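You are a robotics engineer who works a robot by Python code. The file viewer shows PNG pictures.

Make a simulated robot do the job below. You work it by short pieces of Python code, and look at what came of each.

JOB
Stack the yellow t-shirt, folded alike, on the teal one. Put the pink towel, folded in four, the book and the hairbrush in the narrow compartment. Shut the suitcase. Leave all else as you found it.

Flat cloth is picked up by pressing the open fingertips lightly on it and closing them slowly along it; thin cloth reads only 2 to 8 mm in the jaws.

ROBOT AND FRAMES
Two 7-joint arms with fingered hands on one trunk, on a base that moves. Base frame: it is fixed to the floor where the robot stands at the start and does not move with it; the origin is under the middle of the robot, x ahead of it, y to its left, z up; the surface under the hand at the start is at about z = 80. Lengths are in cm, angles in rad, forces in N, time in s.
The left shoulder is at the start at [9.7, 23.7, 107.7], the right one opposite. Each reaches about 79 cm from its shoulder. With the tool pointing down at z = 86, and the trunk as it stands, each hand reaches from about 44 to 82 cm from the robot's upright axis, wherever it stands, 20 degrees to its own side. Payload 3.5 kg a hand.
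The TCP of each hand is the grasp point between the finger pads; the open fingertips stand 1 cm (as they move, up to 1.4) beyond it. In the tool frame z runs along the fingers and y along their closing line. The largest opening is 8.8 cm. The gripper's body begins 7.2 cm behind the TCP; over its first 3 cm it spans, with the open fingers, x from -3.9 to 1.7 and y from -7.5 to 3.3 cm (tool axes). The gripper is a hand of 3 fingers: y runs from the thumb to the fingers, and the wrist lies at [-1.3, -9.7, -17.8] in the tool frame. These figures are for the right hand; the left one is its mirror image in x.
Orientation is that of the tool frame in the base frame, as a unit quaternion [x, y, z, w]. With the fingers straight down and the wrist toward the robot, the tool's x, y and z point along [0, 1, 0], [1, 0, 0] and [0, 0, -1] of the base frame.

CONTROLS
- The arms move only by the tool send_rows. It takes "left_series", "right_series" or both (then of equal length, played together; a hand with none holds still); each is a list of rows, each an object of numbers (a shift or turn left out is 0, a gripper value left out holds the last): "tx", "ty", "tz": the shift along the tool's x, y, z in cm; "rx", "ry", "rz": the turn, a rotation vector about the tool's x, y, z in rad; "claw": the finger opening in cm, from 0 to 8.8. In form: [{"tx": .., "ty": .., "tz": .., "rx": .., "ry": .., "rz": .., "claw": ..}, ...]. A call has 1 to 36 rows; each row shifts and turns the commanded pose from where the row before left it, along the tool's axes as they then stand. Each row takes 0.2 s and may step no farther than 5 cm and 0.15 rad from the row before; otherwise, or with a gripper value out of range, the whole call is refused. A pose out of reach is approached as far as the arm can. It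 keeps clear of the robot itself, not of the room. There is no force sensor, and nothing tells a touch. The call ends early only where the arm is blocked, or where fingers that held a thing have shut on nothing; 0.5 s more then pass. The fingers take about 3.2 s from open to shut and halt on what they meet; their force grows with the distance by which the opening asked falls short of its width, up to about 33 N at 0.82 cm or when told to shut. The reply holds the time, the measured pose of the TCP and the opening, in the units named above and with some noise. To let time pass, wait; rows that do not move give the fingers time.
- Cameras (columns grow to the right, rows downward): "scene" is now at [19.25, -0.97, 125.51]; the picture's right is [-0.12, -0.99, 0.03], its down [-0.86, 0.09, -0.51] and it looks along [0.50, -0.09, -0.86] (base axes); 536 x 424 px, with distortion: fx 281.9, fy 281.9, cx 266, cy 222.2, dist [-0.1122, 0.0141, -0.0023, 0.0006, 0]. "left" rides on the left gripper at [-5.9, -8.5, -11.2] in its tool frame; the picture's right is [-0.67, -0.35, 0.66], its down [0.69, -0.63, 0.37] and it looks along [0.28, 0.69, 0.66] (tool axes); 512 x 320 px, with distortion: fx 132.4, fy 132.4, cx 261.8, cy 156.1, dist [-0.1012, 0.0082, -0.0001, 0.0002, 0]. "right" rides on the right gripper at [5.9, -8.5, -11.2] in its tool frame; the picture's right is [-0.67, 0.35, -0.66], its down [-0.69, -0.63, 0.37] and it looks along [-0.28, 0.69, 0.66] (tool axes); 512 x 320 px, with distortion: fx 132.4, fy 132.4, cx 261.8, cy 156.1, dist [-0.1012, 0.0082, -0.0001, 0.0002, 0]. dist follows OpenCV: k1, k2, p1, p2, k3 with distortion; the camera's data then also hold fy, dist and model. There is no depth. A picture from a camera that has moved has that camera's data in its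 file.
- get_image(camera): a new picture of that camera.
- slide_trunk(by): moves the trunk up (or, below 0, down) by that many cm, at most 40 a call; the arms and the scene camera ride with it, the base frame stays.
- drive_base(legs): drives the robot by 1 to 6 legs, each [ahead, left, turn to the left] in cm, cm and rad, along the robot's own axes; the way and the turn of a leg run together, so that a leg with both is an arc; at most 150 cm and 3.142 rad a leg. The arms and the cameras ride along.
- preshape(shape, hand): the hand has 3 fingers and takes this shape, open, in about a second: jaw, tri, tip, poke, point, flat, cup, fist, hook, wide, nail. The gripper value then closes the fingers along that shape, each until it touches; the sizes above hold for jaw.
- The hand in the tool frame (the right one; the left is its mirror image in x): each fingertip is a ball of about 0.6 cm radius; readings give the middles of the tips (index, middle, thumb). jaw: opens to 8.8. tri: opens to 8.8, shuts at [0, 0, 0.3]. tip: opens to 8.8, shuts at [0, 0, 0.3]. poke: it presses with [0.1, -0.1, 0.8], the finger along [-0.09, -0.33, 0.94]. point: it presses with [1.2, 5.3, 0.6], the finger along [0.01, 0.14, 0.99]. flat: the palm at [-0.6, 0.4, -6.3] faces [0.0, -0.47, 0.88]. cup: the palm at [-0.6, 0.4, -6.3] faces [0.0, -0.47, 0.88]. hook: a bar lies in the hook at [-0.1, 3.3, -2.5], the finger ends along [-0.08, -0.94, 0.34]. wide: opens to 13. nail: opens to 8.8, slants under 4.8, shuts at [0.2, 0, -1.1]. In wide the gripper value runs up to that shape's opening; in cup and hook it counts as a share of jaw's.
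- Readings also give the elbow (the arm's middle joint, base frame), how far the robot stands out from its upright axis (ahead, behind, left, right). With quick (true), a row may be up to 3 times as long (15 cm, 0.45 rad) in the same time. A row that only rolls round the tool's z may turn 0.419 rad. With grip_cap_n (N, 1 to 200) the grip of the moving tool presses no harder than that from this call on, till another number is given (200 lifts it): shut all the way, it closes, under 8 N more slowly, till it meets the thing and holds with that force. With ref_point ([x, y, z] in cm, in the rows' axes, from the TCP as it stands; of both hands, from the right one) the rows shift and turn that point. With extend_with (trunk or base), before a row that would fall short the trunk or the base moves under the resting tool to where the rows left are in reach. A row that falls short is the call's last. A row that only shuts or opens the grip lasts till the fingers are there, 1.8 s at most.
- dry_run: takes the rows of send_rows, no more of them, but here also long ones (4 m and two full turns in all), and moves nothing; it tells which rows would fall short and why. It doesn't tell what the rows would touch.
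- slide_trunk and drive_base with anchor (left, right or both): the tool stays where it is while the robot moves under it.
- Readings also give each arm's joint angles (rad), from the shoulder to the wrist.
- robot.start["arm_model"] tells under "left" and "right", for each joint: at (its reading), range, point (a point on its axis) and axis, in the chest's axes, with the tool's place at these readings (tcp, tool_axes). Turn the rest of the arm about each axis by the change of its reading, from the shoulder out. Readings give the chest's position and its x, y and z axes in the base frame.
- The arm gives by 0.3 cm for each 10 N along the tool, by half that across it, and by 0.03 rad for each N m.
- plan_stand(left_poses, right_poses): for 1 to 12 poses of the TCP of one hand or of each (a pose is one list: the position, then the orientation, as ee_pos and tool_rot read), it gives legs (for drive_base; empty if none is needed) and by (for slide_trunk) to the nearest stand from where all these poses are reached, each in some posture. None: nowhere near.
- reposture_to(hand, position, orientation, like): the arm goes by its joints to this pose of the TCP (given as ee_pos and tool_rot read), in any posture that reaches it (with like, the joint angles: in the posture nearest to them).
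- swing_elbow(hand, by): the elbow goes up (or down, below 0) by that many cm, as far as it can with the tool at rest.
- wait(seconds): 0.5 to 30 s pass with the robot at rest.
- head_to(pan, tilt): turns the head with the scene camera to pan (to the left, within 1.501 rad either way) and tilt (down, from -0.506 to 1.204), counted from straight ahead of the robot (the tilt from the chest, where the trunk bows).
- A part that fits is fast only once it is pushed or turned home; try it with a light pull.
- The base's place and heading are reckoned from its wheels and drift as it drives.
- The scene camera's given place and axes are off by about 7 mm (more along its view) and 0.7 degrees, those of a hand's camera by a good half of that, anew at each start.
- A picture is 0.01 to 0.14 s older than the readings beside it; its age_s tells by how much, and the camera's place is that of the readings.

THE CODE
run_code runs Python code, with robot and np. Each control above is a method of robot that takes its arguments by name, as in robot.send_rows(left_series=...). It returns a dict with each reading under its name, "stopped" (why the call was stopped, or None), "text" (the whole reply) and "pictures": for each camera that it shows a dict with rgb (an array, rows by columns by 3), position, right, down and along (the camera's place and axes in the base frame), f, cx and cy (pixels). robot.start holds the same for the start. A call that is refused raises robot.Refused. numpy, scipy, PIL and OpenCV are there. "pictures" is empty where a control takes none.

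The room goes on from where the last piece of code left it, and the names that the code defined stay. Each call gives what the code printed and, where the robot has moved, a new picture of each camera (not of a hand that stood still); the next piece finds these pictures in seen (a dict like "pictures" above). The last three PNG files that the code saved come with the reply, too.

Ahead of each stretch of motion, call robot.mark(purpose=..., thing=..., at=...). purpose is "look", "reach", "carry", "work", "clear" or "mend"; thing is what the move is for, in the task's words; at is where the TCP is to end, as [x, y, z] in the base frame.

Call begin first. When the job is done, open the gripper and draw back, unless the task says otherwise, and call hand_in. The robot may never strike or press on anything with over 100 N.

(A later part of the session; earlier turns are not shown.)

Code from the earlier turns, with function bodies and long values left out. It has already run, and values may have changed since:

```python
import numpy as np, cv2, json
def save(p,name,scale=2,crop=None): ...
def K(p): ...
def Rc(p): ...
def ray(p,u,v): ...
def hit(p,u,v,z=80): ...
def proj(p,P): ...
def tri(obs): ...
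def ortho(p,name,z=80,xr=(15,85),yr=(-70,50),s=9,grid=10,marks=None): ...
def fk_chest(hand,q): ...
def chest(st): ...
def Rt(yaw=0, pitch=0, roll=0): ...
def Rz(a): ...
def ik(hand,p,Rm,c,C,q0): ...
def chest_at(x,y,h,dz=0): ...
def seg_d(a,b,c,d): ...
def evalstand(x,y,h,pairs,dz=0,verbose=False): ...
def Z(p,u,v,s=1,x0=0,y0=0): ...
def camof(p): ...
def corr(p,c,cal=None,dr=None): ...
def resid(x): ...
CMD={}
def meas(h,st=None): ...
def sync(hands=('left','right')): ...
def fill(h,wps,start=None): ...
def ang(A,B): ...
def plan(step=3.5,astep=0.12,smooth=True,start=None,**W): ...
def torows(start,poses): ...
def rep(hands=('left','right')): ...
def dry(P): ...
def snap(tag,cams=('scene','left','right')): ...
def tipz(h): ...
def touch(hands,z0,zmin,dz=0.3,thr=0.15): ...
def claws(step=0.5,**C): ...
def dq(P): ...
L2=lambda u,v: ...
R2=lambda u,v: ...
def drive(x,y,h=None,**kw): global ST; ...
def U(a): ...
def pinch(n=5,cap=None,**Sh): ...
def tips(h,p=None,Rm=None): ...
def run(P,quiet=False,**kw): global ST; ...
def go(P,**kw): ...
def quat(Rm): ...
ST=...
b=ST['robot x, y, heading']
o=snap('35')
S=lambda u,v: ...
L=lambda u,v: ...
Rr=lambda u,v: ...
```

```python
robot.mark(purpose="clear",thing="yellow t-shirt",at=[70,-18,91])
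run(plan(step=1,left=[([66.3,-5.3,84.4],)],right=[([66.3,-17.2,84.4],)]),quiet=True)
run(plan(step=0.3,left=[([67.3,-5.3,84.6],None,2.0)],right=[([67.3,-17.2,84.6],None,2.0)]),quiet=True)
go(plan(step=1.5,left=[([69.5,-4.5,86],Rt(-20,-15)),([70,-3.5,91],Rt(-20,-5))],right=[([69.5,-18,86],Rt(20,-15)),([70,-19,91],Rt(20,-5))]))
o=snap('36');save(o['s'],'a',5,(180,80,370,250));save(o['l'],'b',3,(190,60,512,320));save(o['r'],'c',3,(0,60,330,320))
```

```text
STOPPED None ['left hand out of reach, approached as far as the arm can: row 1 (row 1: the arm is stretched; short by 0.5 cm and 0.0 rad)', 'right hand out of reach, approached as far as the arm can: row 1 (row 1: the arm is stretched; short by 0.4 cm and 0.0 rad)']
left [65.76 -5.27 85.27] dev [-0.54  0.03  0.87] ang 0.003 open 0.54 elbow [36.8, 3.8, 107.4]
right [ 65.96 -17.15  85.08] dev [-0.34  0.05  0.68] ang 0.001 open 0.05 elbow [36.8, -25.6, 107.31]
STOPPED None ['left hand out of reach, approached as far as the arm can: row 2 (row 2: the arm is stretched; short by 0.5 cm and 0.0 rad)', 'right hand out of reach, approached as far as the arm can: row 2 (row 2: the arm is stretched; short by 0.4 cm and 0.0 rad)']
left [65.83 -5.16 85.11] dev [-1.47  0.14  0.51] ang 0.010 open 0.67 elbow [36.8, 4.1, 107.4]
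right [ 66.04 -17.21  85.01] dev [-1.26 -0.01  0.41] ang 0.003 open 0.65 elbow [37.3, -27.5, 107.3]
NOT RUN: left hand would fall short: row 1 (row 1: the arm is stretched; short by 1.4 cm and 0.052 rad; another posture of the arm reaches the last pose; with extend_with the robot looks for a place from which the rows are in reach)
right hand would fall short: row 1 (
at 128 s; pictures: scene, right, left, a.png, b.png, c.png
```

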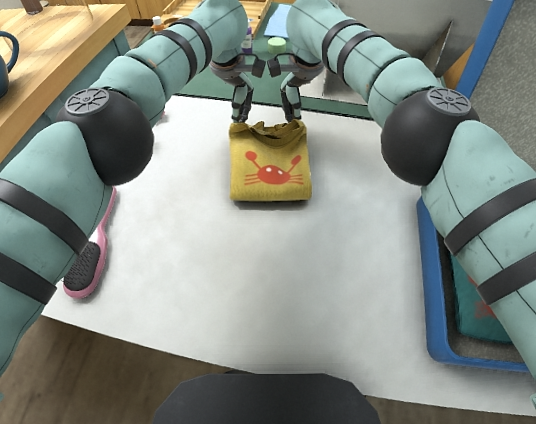

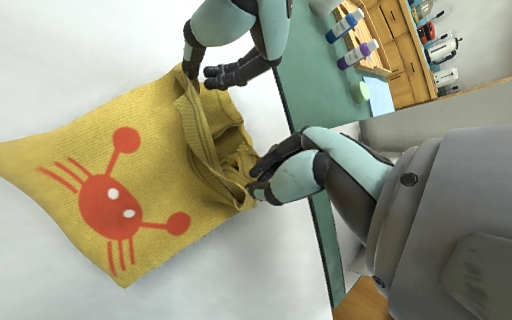

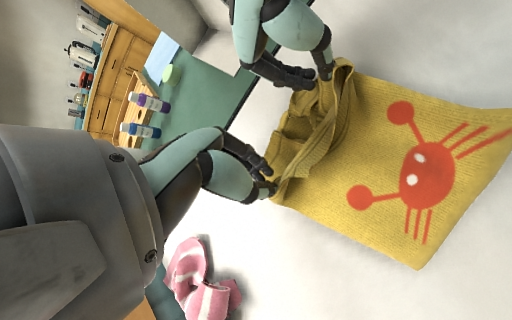

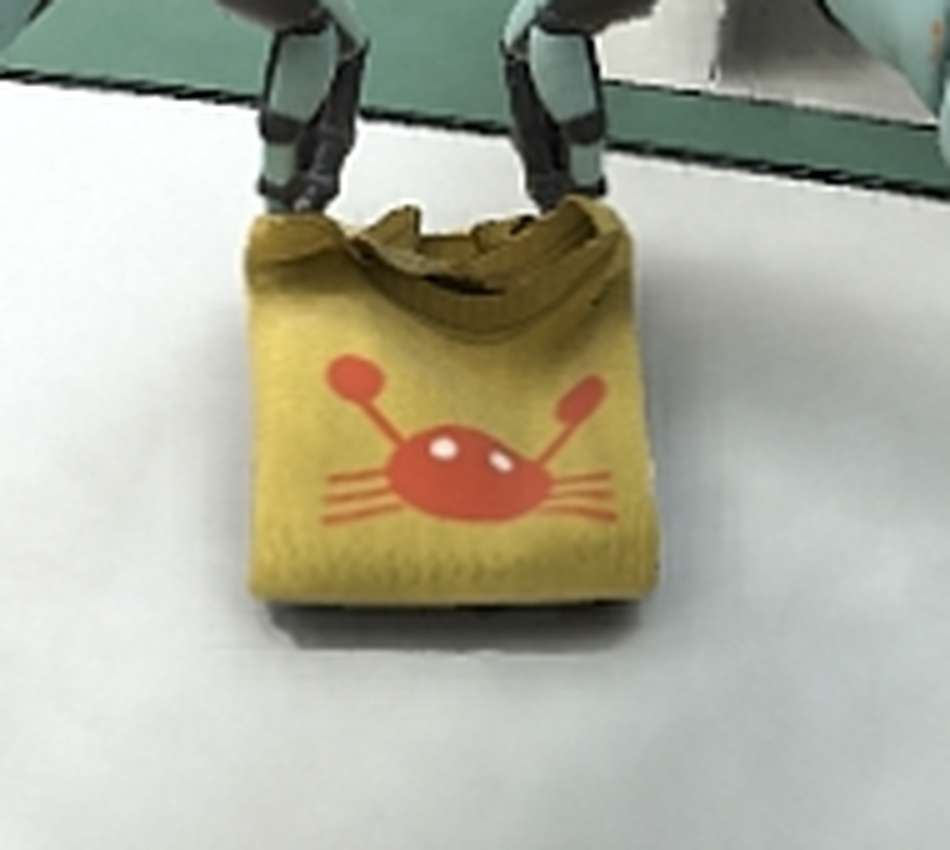

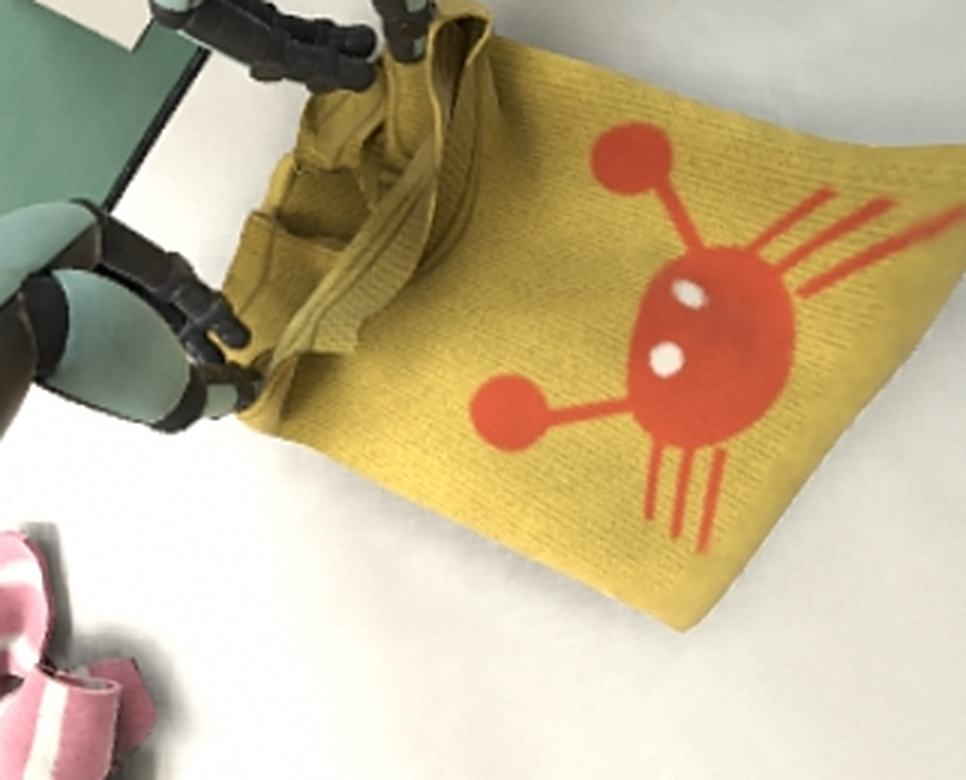

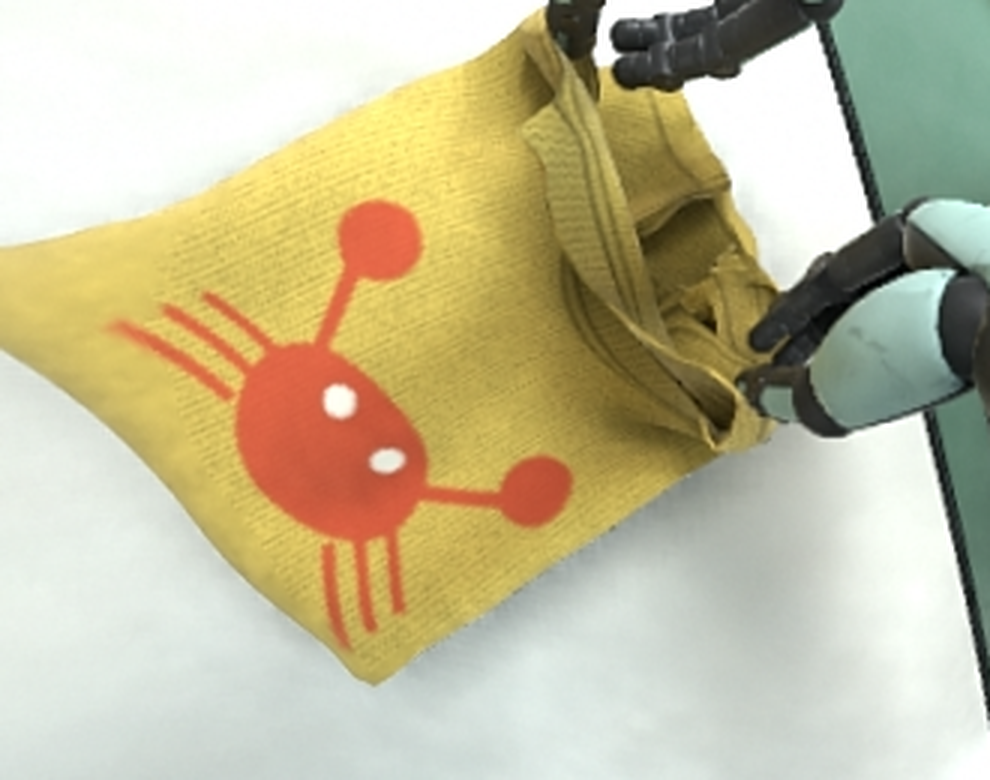

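```python
for h in CMD: CMD[h]=(CMD[h][0],CMD[h][1],0.7)
go(plan(step=1.5,left=[([67.5,-5,85.3],Rt(-20,-12),1.3),([69,-4,87.5],Rt(-20,-3),1.6),([67,-2,93],Rt(-20,0),2)],right=[([67.5,-17.5,85.3],Rt(20,-12),1.3),([69,-18.5,87.5],Rt(20,-3),1.6),([67,-20.5,93],Rt(20,0),2)]))
o=snap('36');save(o['s'],'a',5,(180,80,370,250));save(o['l'],'b',3,(190,60,512,320));save(o['r'],'c',3,(0,60,330,320))
```

```text
left [66.75 -1.98 93.03] dev [-0.25  0.02  0.03] ang 0.007 open 1.91 elbow [35.9, 21.3, 112.4]
right [ 66.56 -20.57  93.17] dev [-0.44 -0.07  0.17] ang 0.002 open 1.87 elbow [36.6, -45.0, 112.0]
at 131 s; pictures: scene, right, left, a.png, b.png, c.png
```

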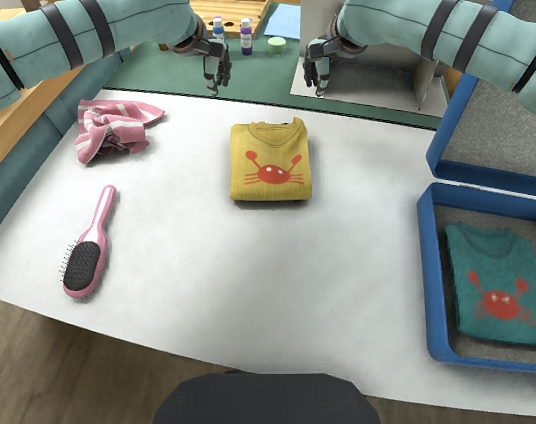

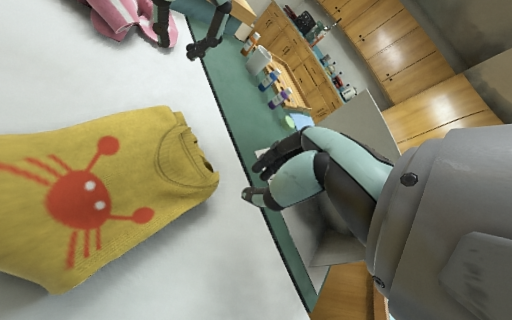

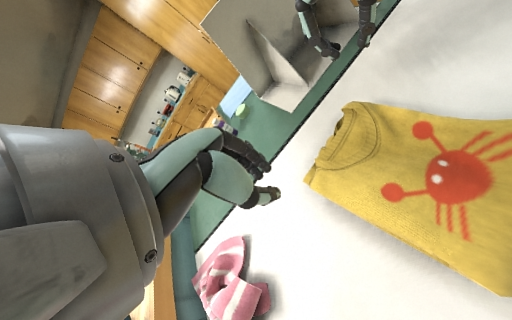

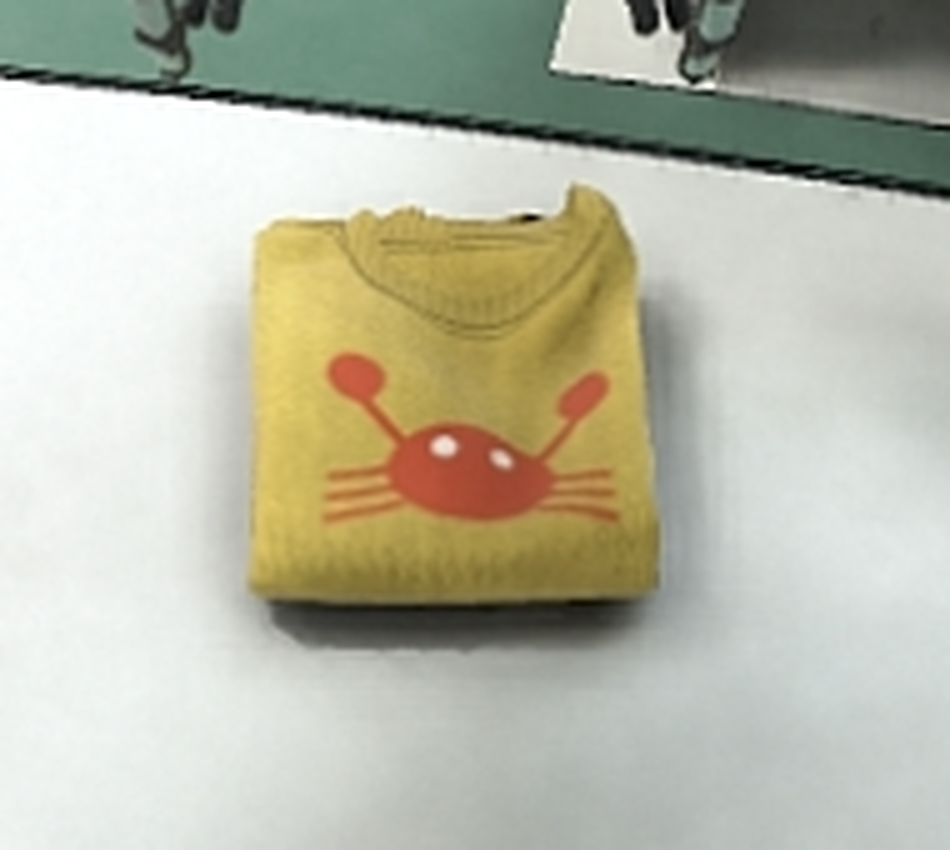

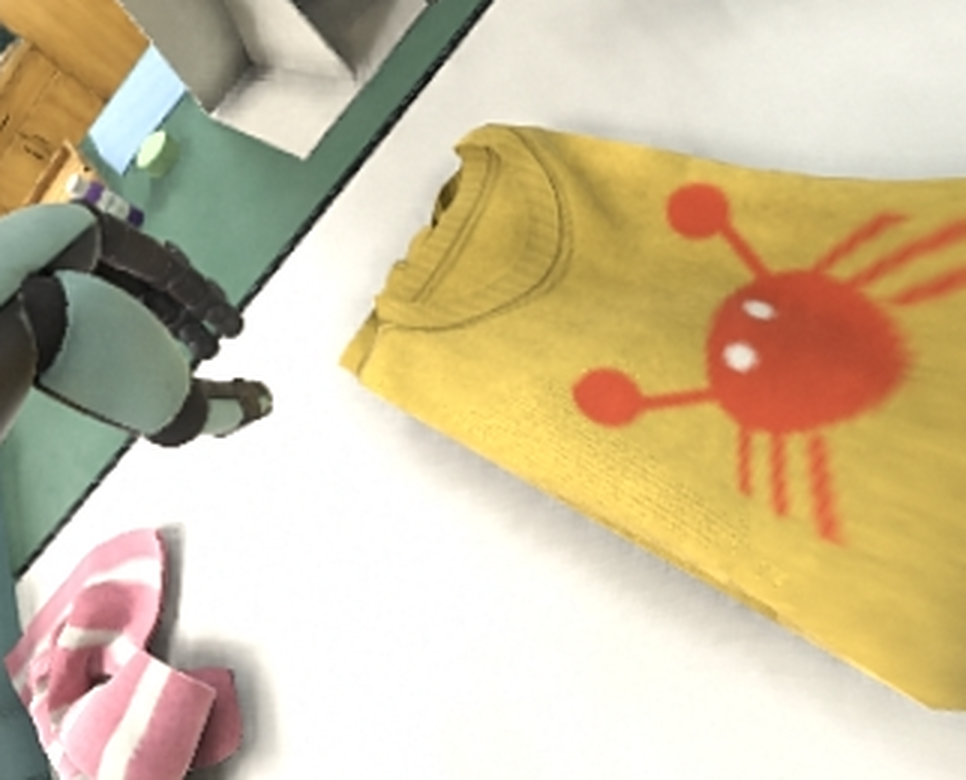

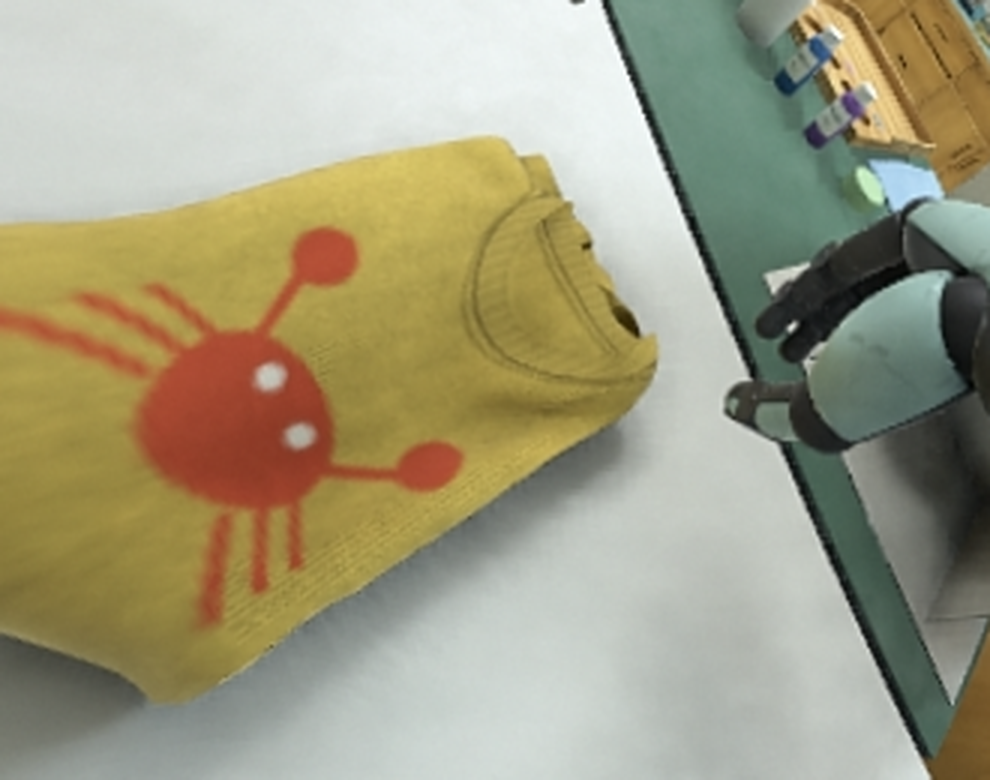

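```python
robot.mark(purpose="reach",thing="yellow t-shirt",at=[49.9,-12.3,82.3])
go(plan(step=[3.5,2],left=[([52,14,98],Rt(-10)),([48,20,99],Rt(-5),3)],right=[([52,-14,91.5],Rt(5,12),5.2),([49.5,-12.3,86.5],Rt(1,20),6.2)]))
o=snap('37');save(o['s'],'a',5,(180,80,370,250));save(o['r'],'c',3,(60,20,400,320));ortho(o['r'],'b',z=82.5,xr=(42,72),yr=(-25,0),s=30,grid=2,marks=tips('right'))
```

```text
left [47.7  20.02 98.94] dev [-0.3   0.02 -0.06] ang 0.001 open 2.88 elbow [14.9, 39.4, 117.7]
right [ 49.16 -12.45  86.62] dev [-0.34 -0.15  0.12] ang 0.002 open 6.34 elbow [37.9, -40.5, 110.7]
at 134 s; pictures: scene, right, left, a.png, c.png, b.png
```

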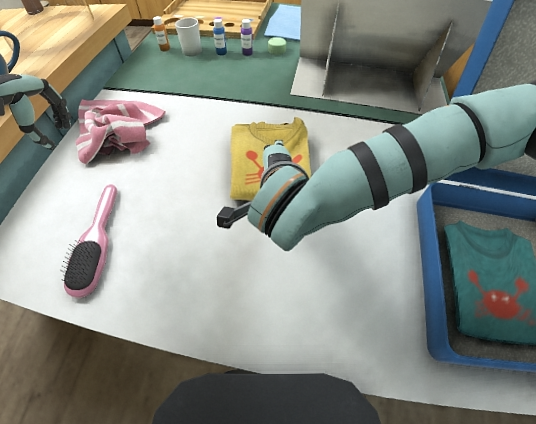

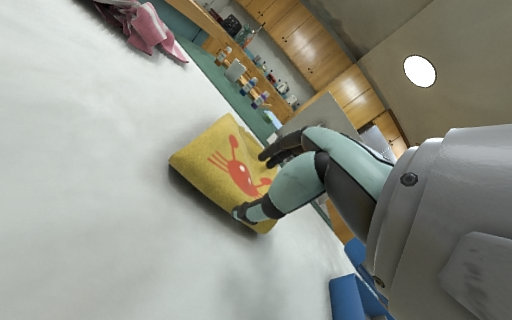

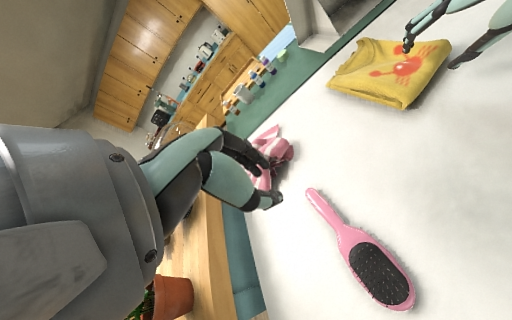

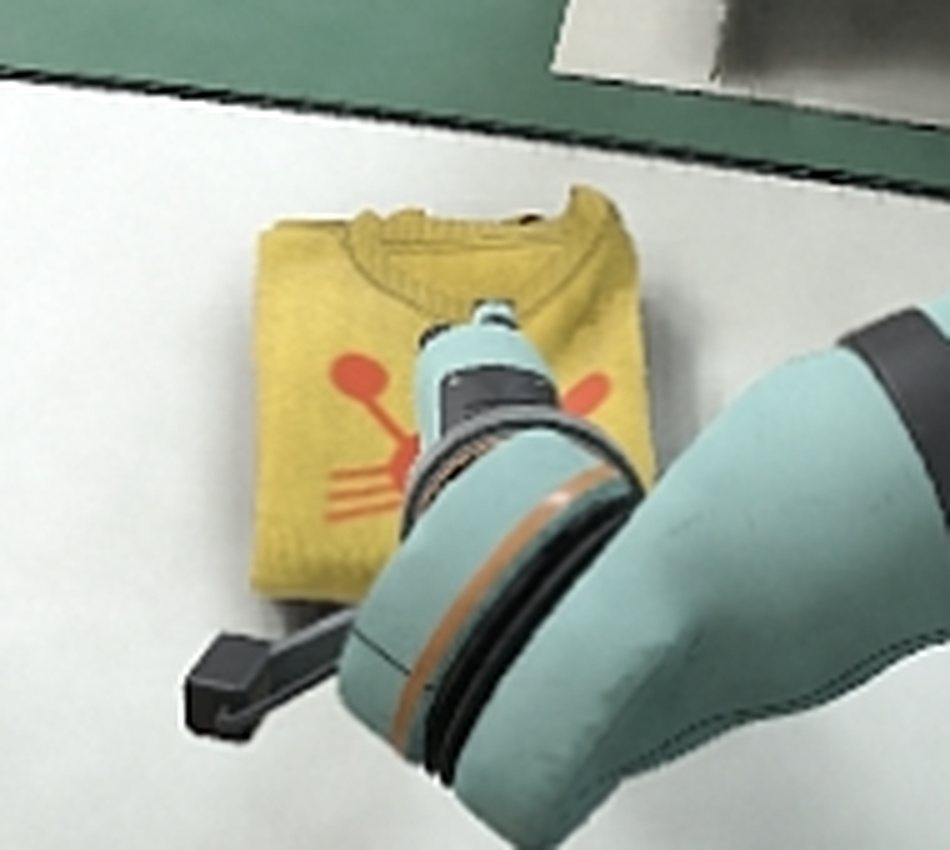

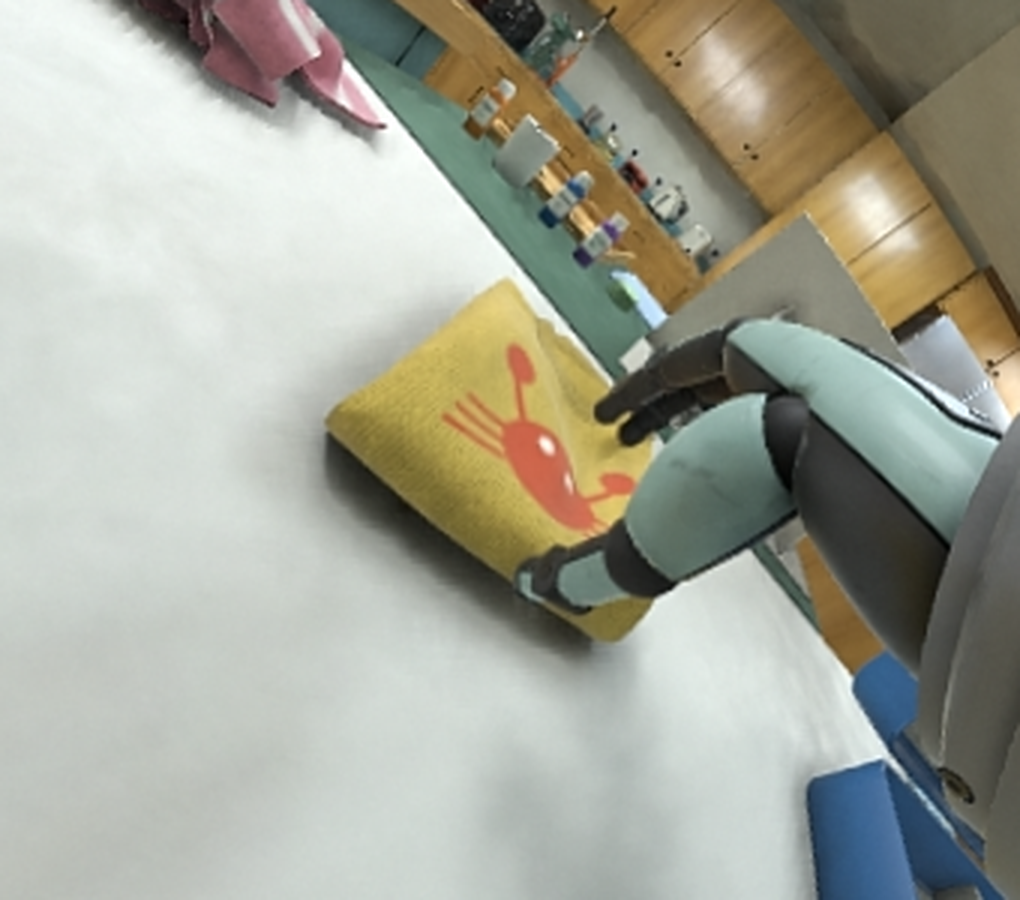

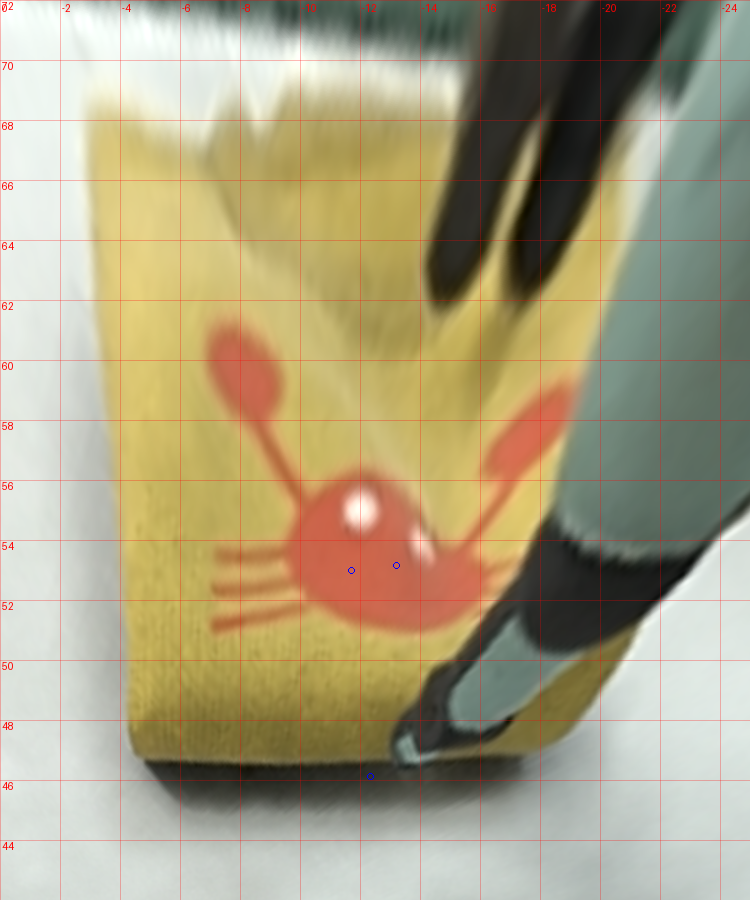

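```python
run(plan(step=1.2,right=[([49.7,-12.2,82.25],)]));print(tipz('right'))
pinch(12,15,right=[2.1,0,-0.85]);print(tipz('right'))
o=snap('38');save(o['l'],'a',6,(310,10,512,140));save(o['r'],'c',4,(130,60,370,290))
```

```text
right [ 49.3  -12.35  82.36] dev [-0.4  -0.15  0.11] ang 0.003 open 6.34 elbow [38.0, -40.0, 107.5]
[82.66 82.75 80.13]
right [ 51.38 -12.34  81.61] dev [-0.42 -0.14  0.21] ang 0.004 open 1.07 elbow [38.0, -39.9, 107.5]
[81.08 81.14 80.91]
at 139 s; pictures: scene, right, a.png, c.png
```

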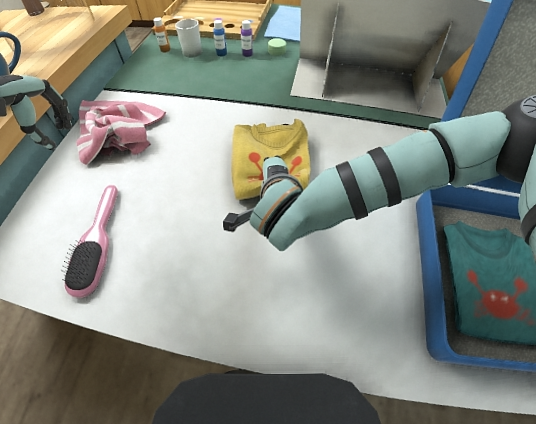

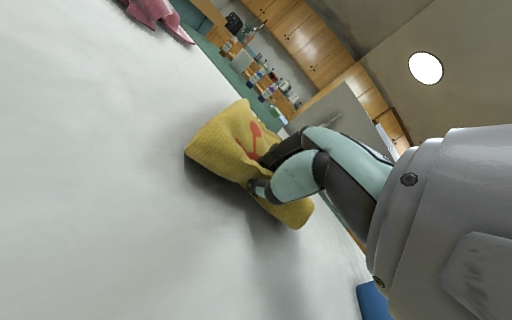

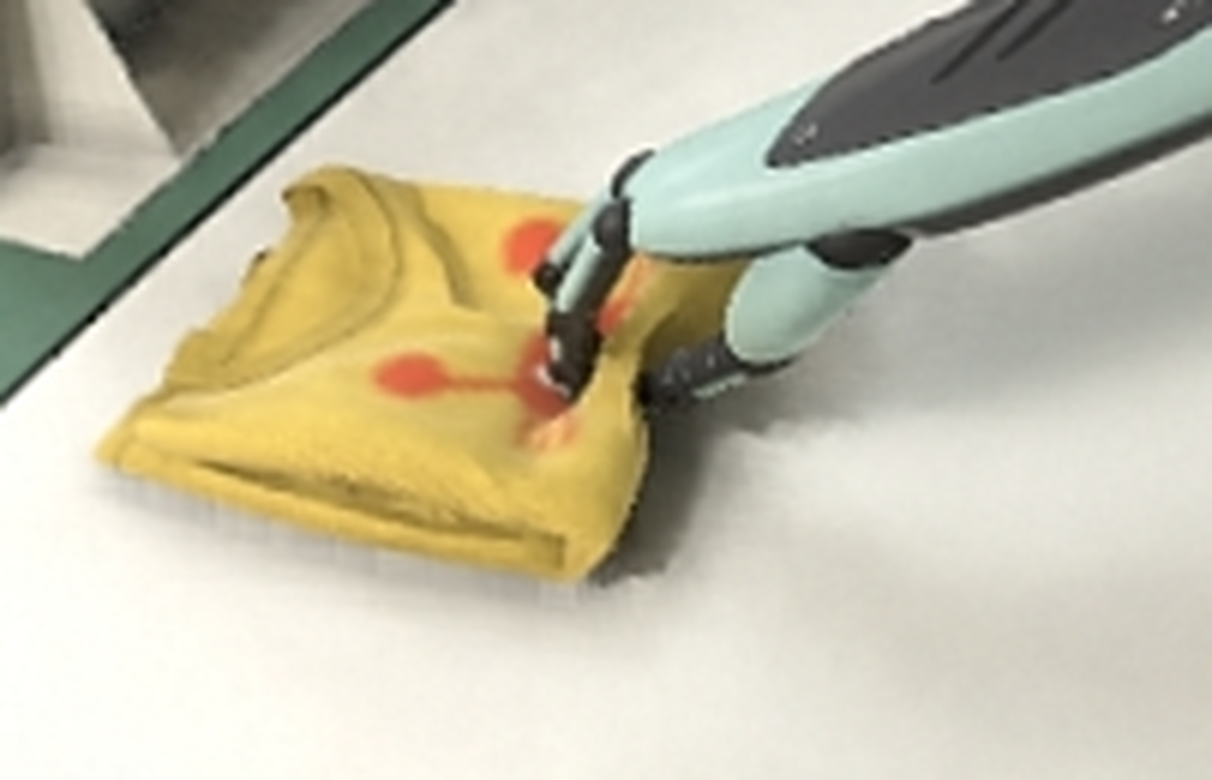

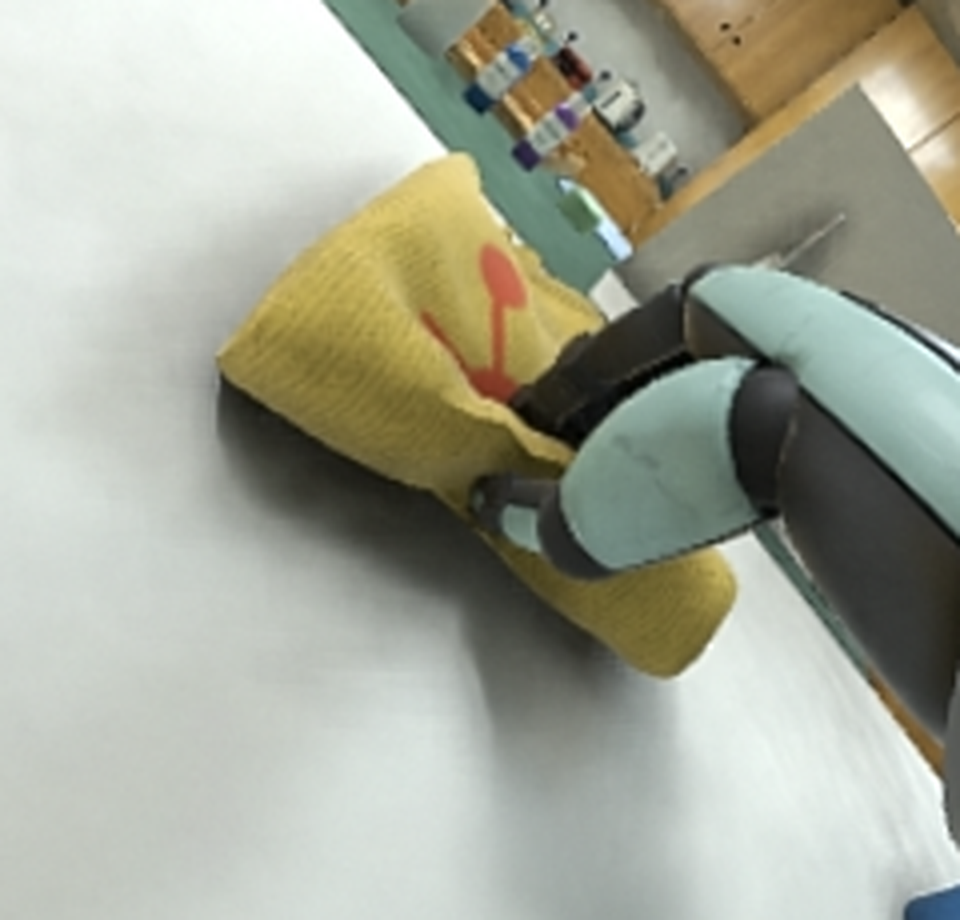

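```python
robot.mark(purpose="carry",thing="yellow t-shirt",at=[24,-48.5,87])
go(plan(step=2,right=[([52,-12.2,86],),([55,-12.2,95],Rt(1,15)),([58,-12.2,102],Rt(1,10)),([58,-12.2,109],Rt(1,5))]))
o=snap('39');save(o['s'],'a',3,(120,0,440,260));save(o['l'],'b',4,(260,0,512,200));save(o['r'],'c',3,(60,60,400,320))
```

```text
right [ 57.59 -12.28 109.06] dev [-0.41 -0.08  0.06] ang 0.007 open 0.86 elbow [34.9, -40.2, 122.5]
at 143 s; pictures: scene, right, a.png, b.png, c.png
```

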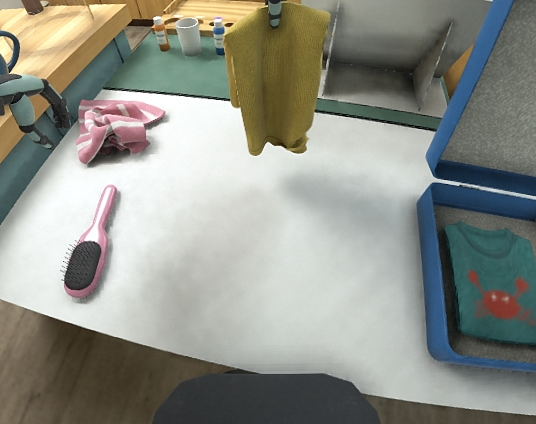

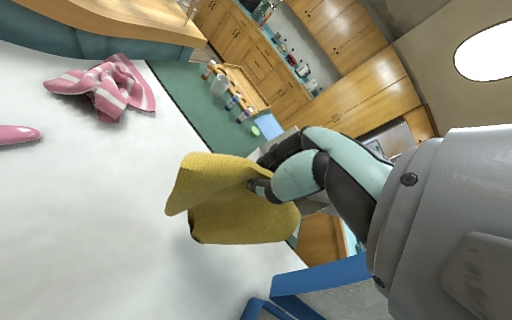

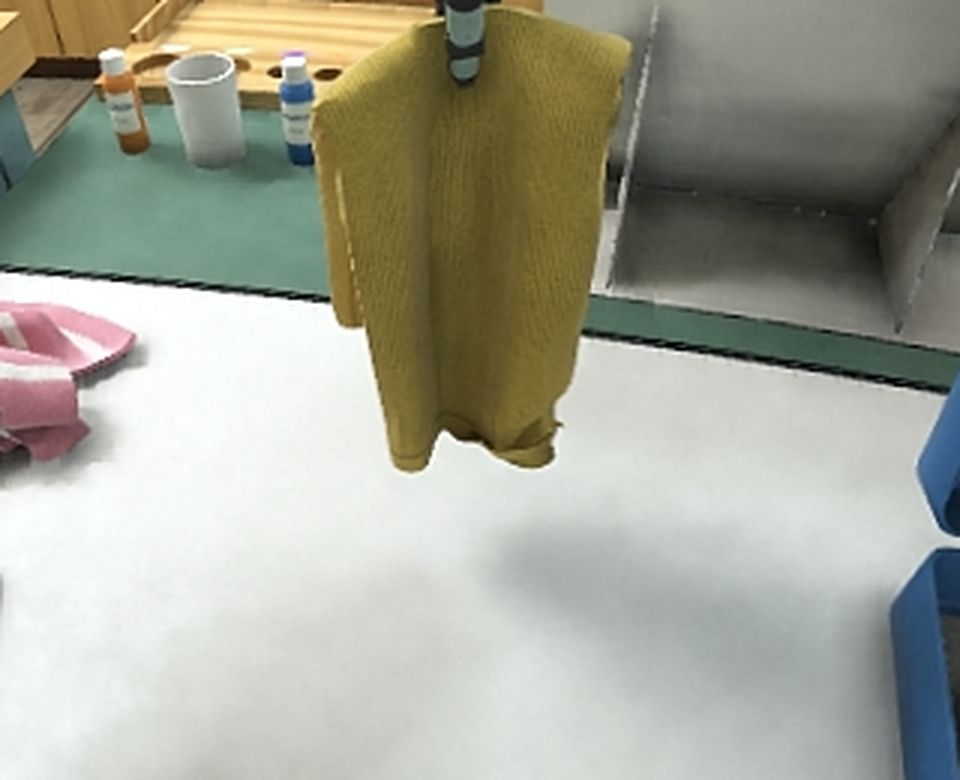

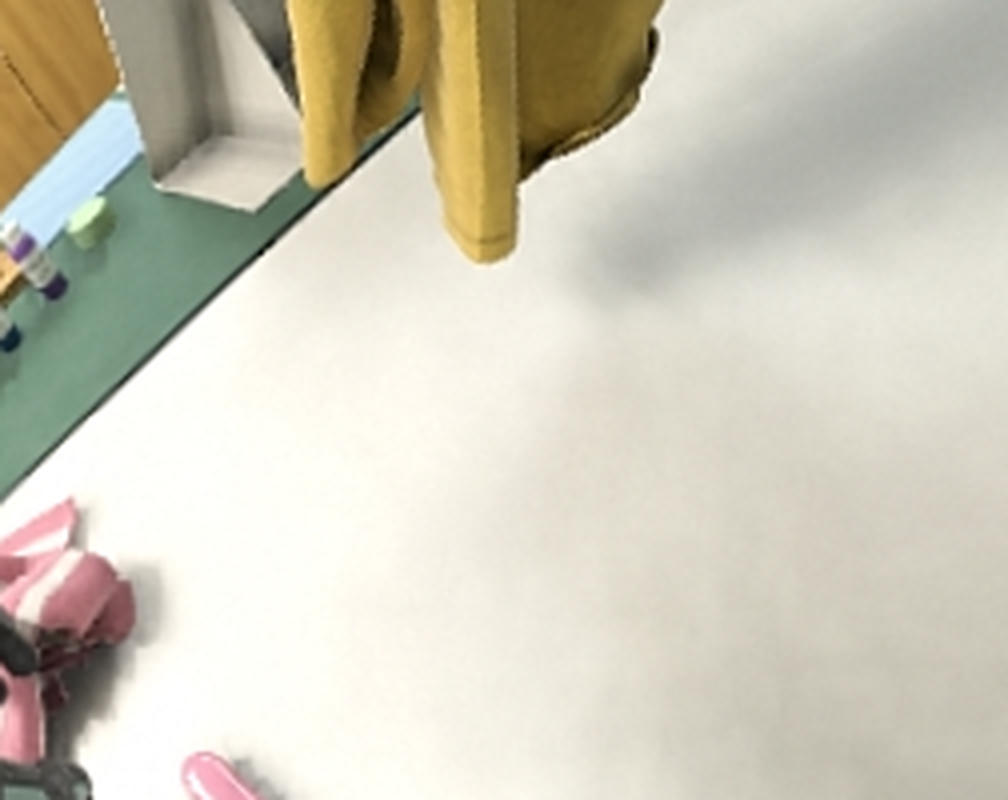

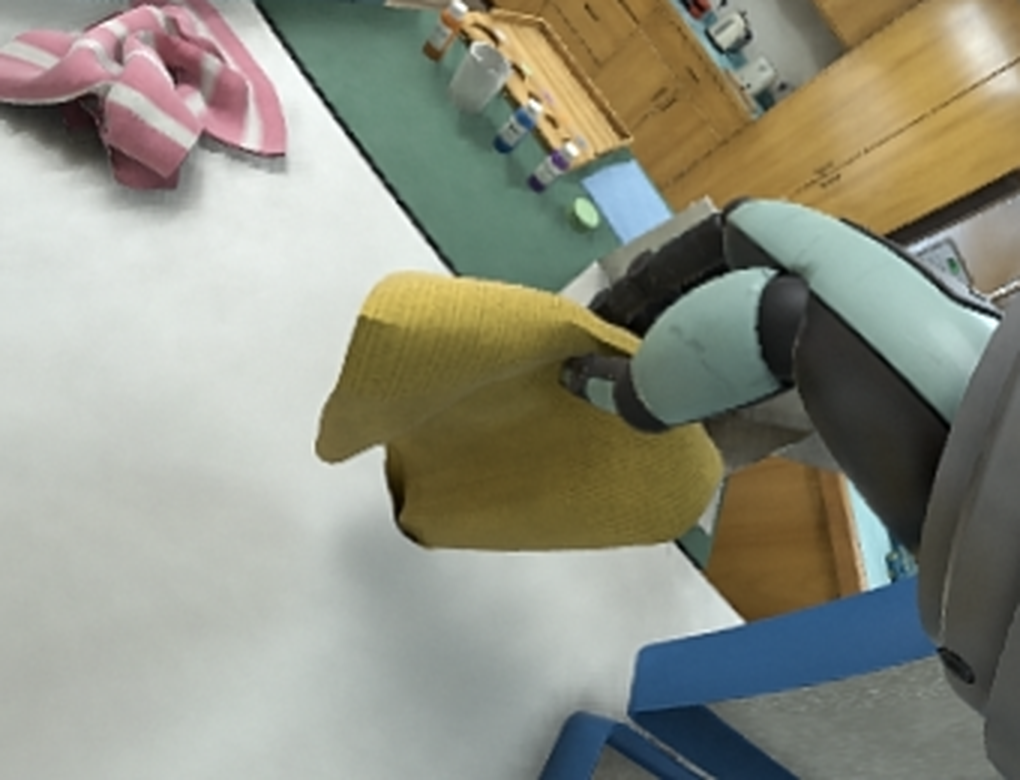

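```python
S=lambda u,v:Z(o['s'],u,v,3,120,0);L=lambda u,v:Z(o['l'],u,v,4,260,0);Rr=lambda u,v:Z(o['r'],u,v,3,60,60)
print(tri([S(410,470),L(488,262),Rr(325,458)]),tri([S(350,326),L(315,187)]),tri([S(545,465),L(640,95),Rr(425,546)]))
go(plan(step=2,right=[([56,-15,110.5],Rt(1,8))]))
drive(-20,-28,-0.165)
ST=robot.head_to(pan=-0.25,tilt=0.75);rep()
o=snap('40');save(o['s'],'a',2);ortho(o['s'],'b',z=83.5,xr=(10,55),yr=(-75,-30),s=20,grid=5)
```

```text
(array([54.96443197, -9.02726594, 86.15492432]), [1.7, 2.4, 1.8]) (array([61.04061544, -5.5411526 , 92.74747827]), [2.6, 2.3]) (array([ 53.00249694, -17.53335839,  88.88967106]), [1.6, 2.0, 1.4])
right [ 55.62 -15.04 110.55] dev [-0.38 -0.04  0.05] ang 0.001 open 0.86 elbow [33.5, -43.6, 123.6]
None [-19.71, -28.67, -0.162]
left [35.18 -5.48 98.95] dev [0.   0.02 0.  ] ang 0.000 open 2.88 elbow [6.2, 19.3, 117.7]
right [ 36.76 -41.45 110.56] dev [0.01 0.02 0.01] ang 0.000 open 0.86 elbow [10.0, -65.6, 123.6]
at 152 s; pictures: scene, right, left, a.png, b.png
```

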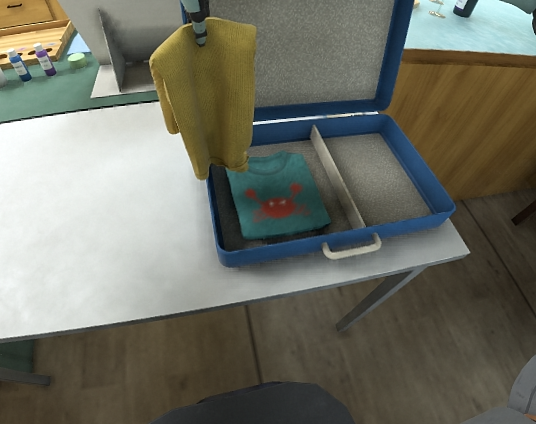

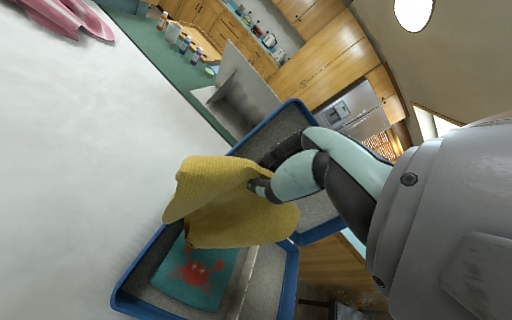

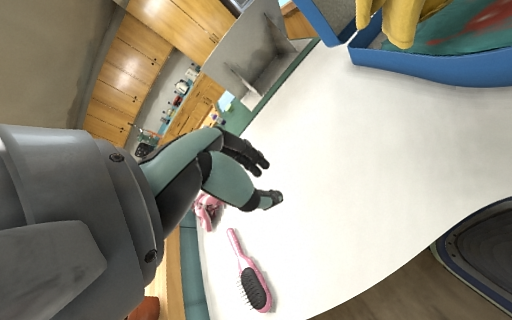

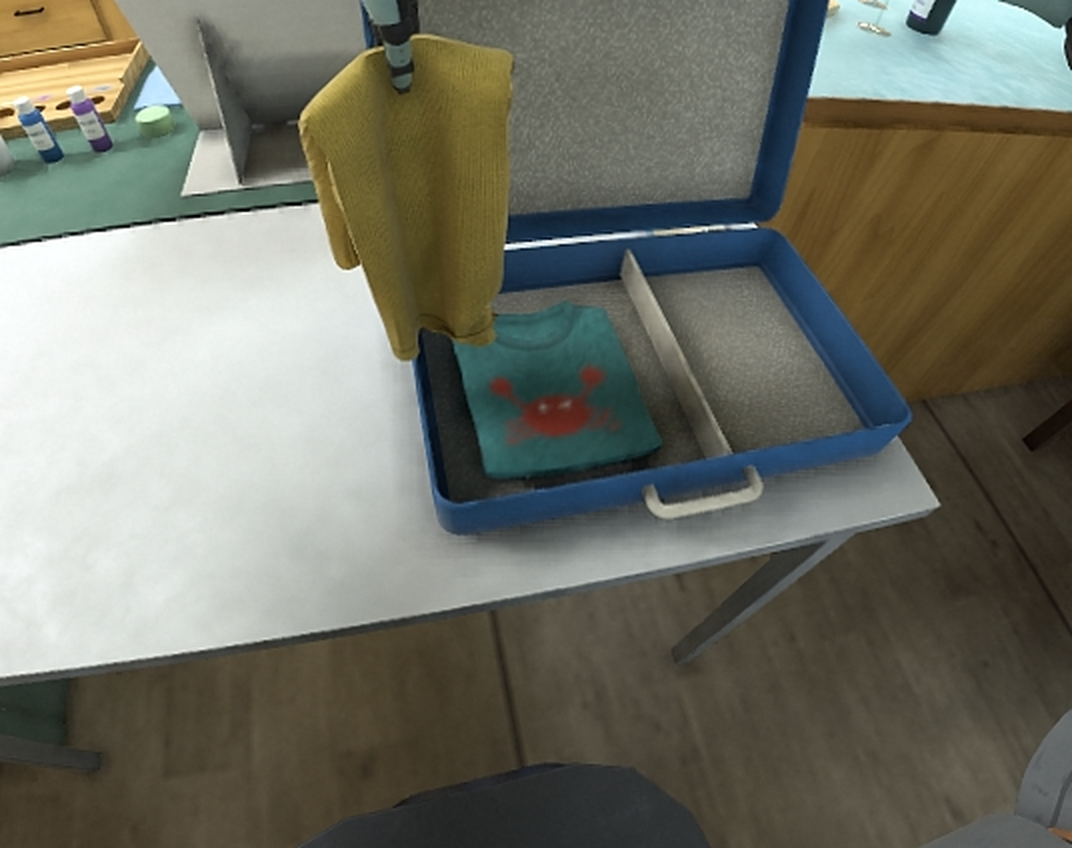

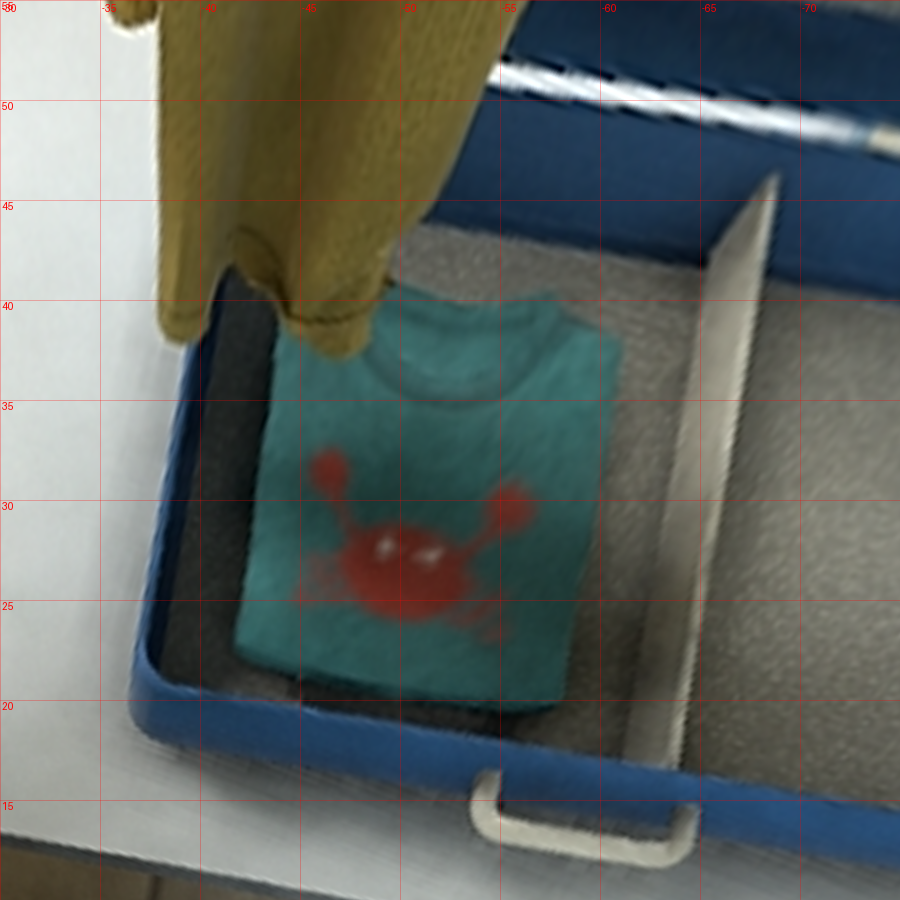

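```python
P=plan(step=[2.5,2,2,2],right=[([40.5,-49,111],Rt(-8,8)),([44,-53.2,108],Rt(-8,10)),([38,-52.4,103.5],Rt(-8,14)),([31.5,-51.5,98],Rt(-8,18))])
P2=plan(step=2,start={'right':P['right'][-1]},right=[([26,-50.7,91],),([24.3,-50.4,85.8],Rt(-8,14))])
print(dq({'right':P['right']+P2['right']}))
go(P)
o=snap('41');save(o['s'],'a',4,(160,40,420,290));save(o['l'],'b',4,(260,0,512,200));save(o['r'],'c',3,(60,60,400,320))
```

```text
every row is in reach
right [ 31.51 -51.49  98.  ] dev [0.01 0.01 0.  ] ang 0.007 open 0.79 elbow [4.2, -76.6, 115.7]
at 158 s; pictures: scene, right, a.png, b.png, c.png
```

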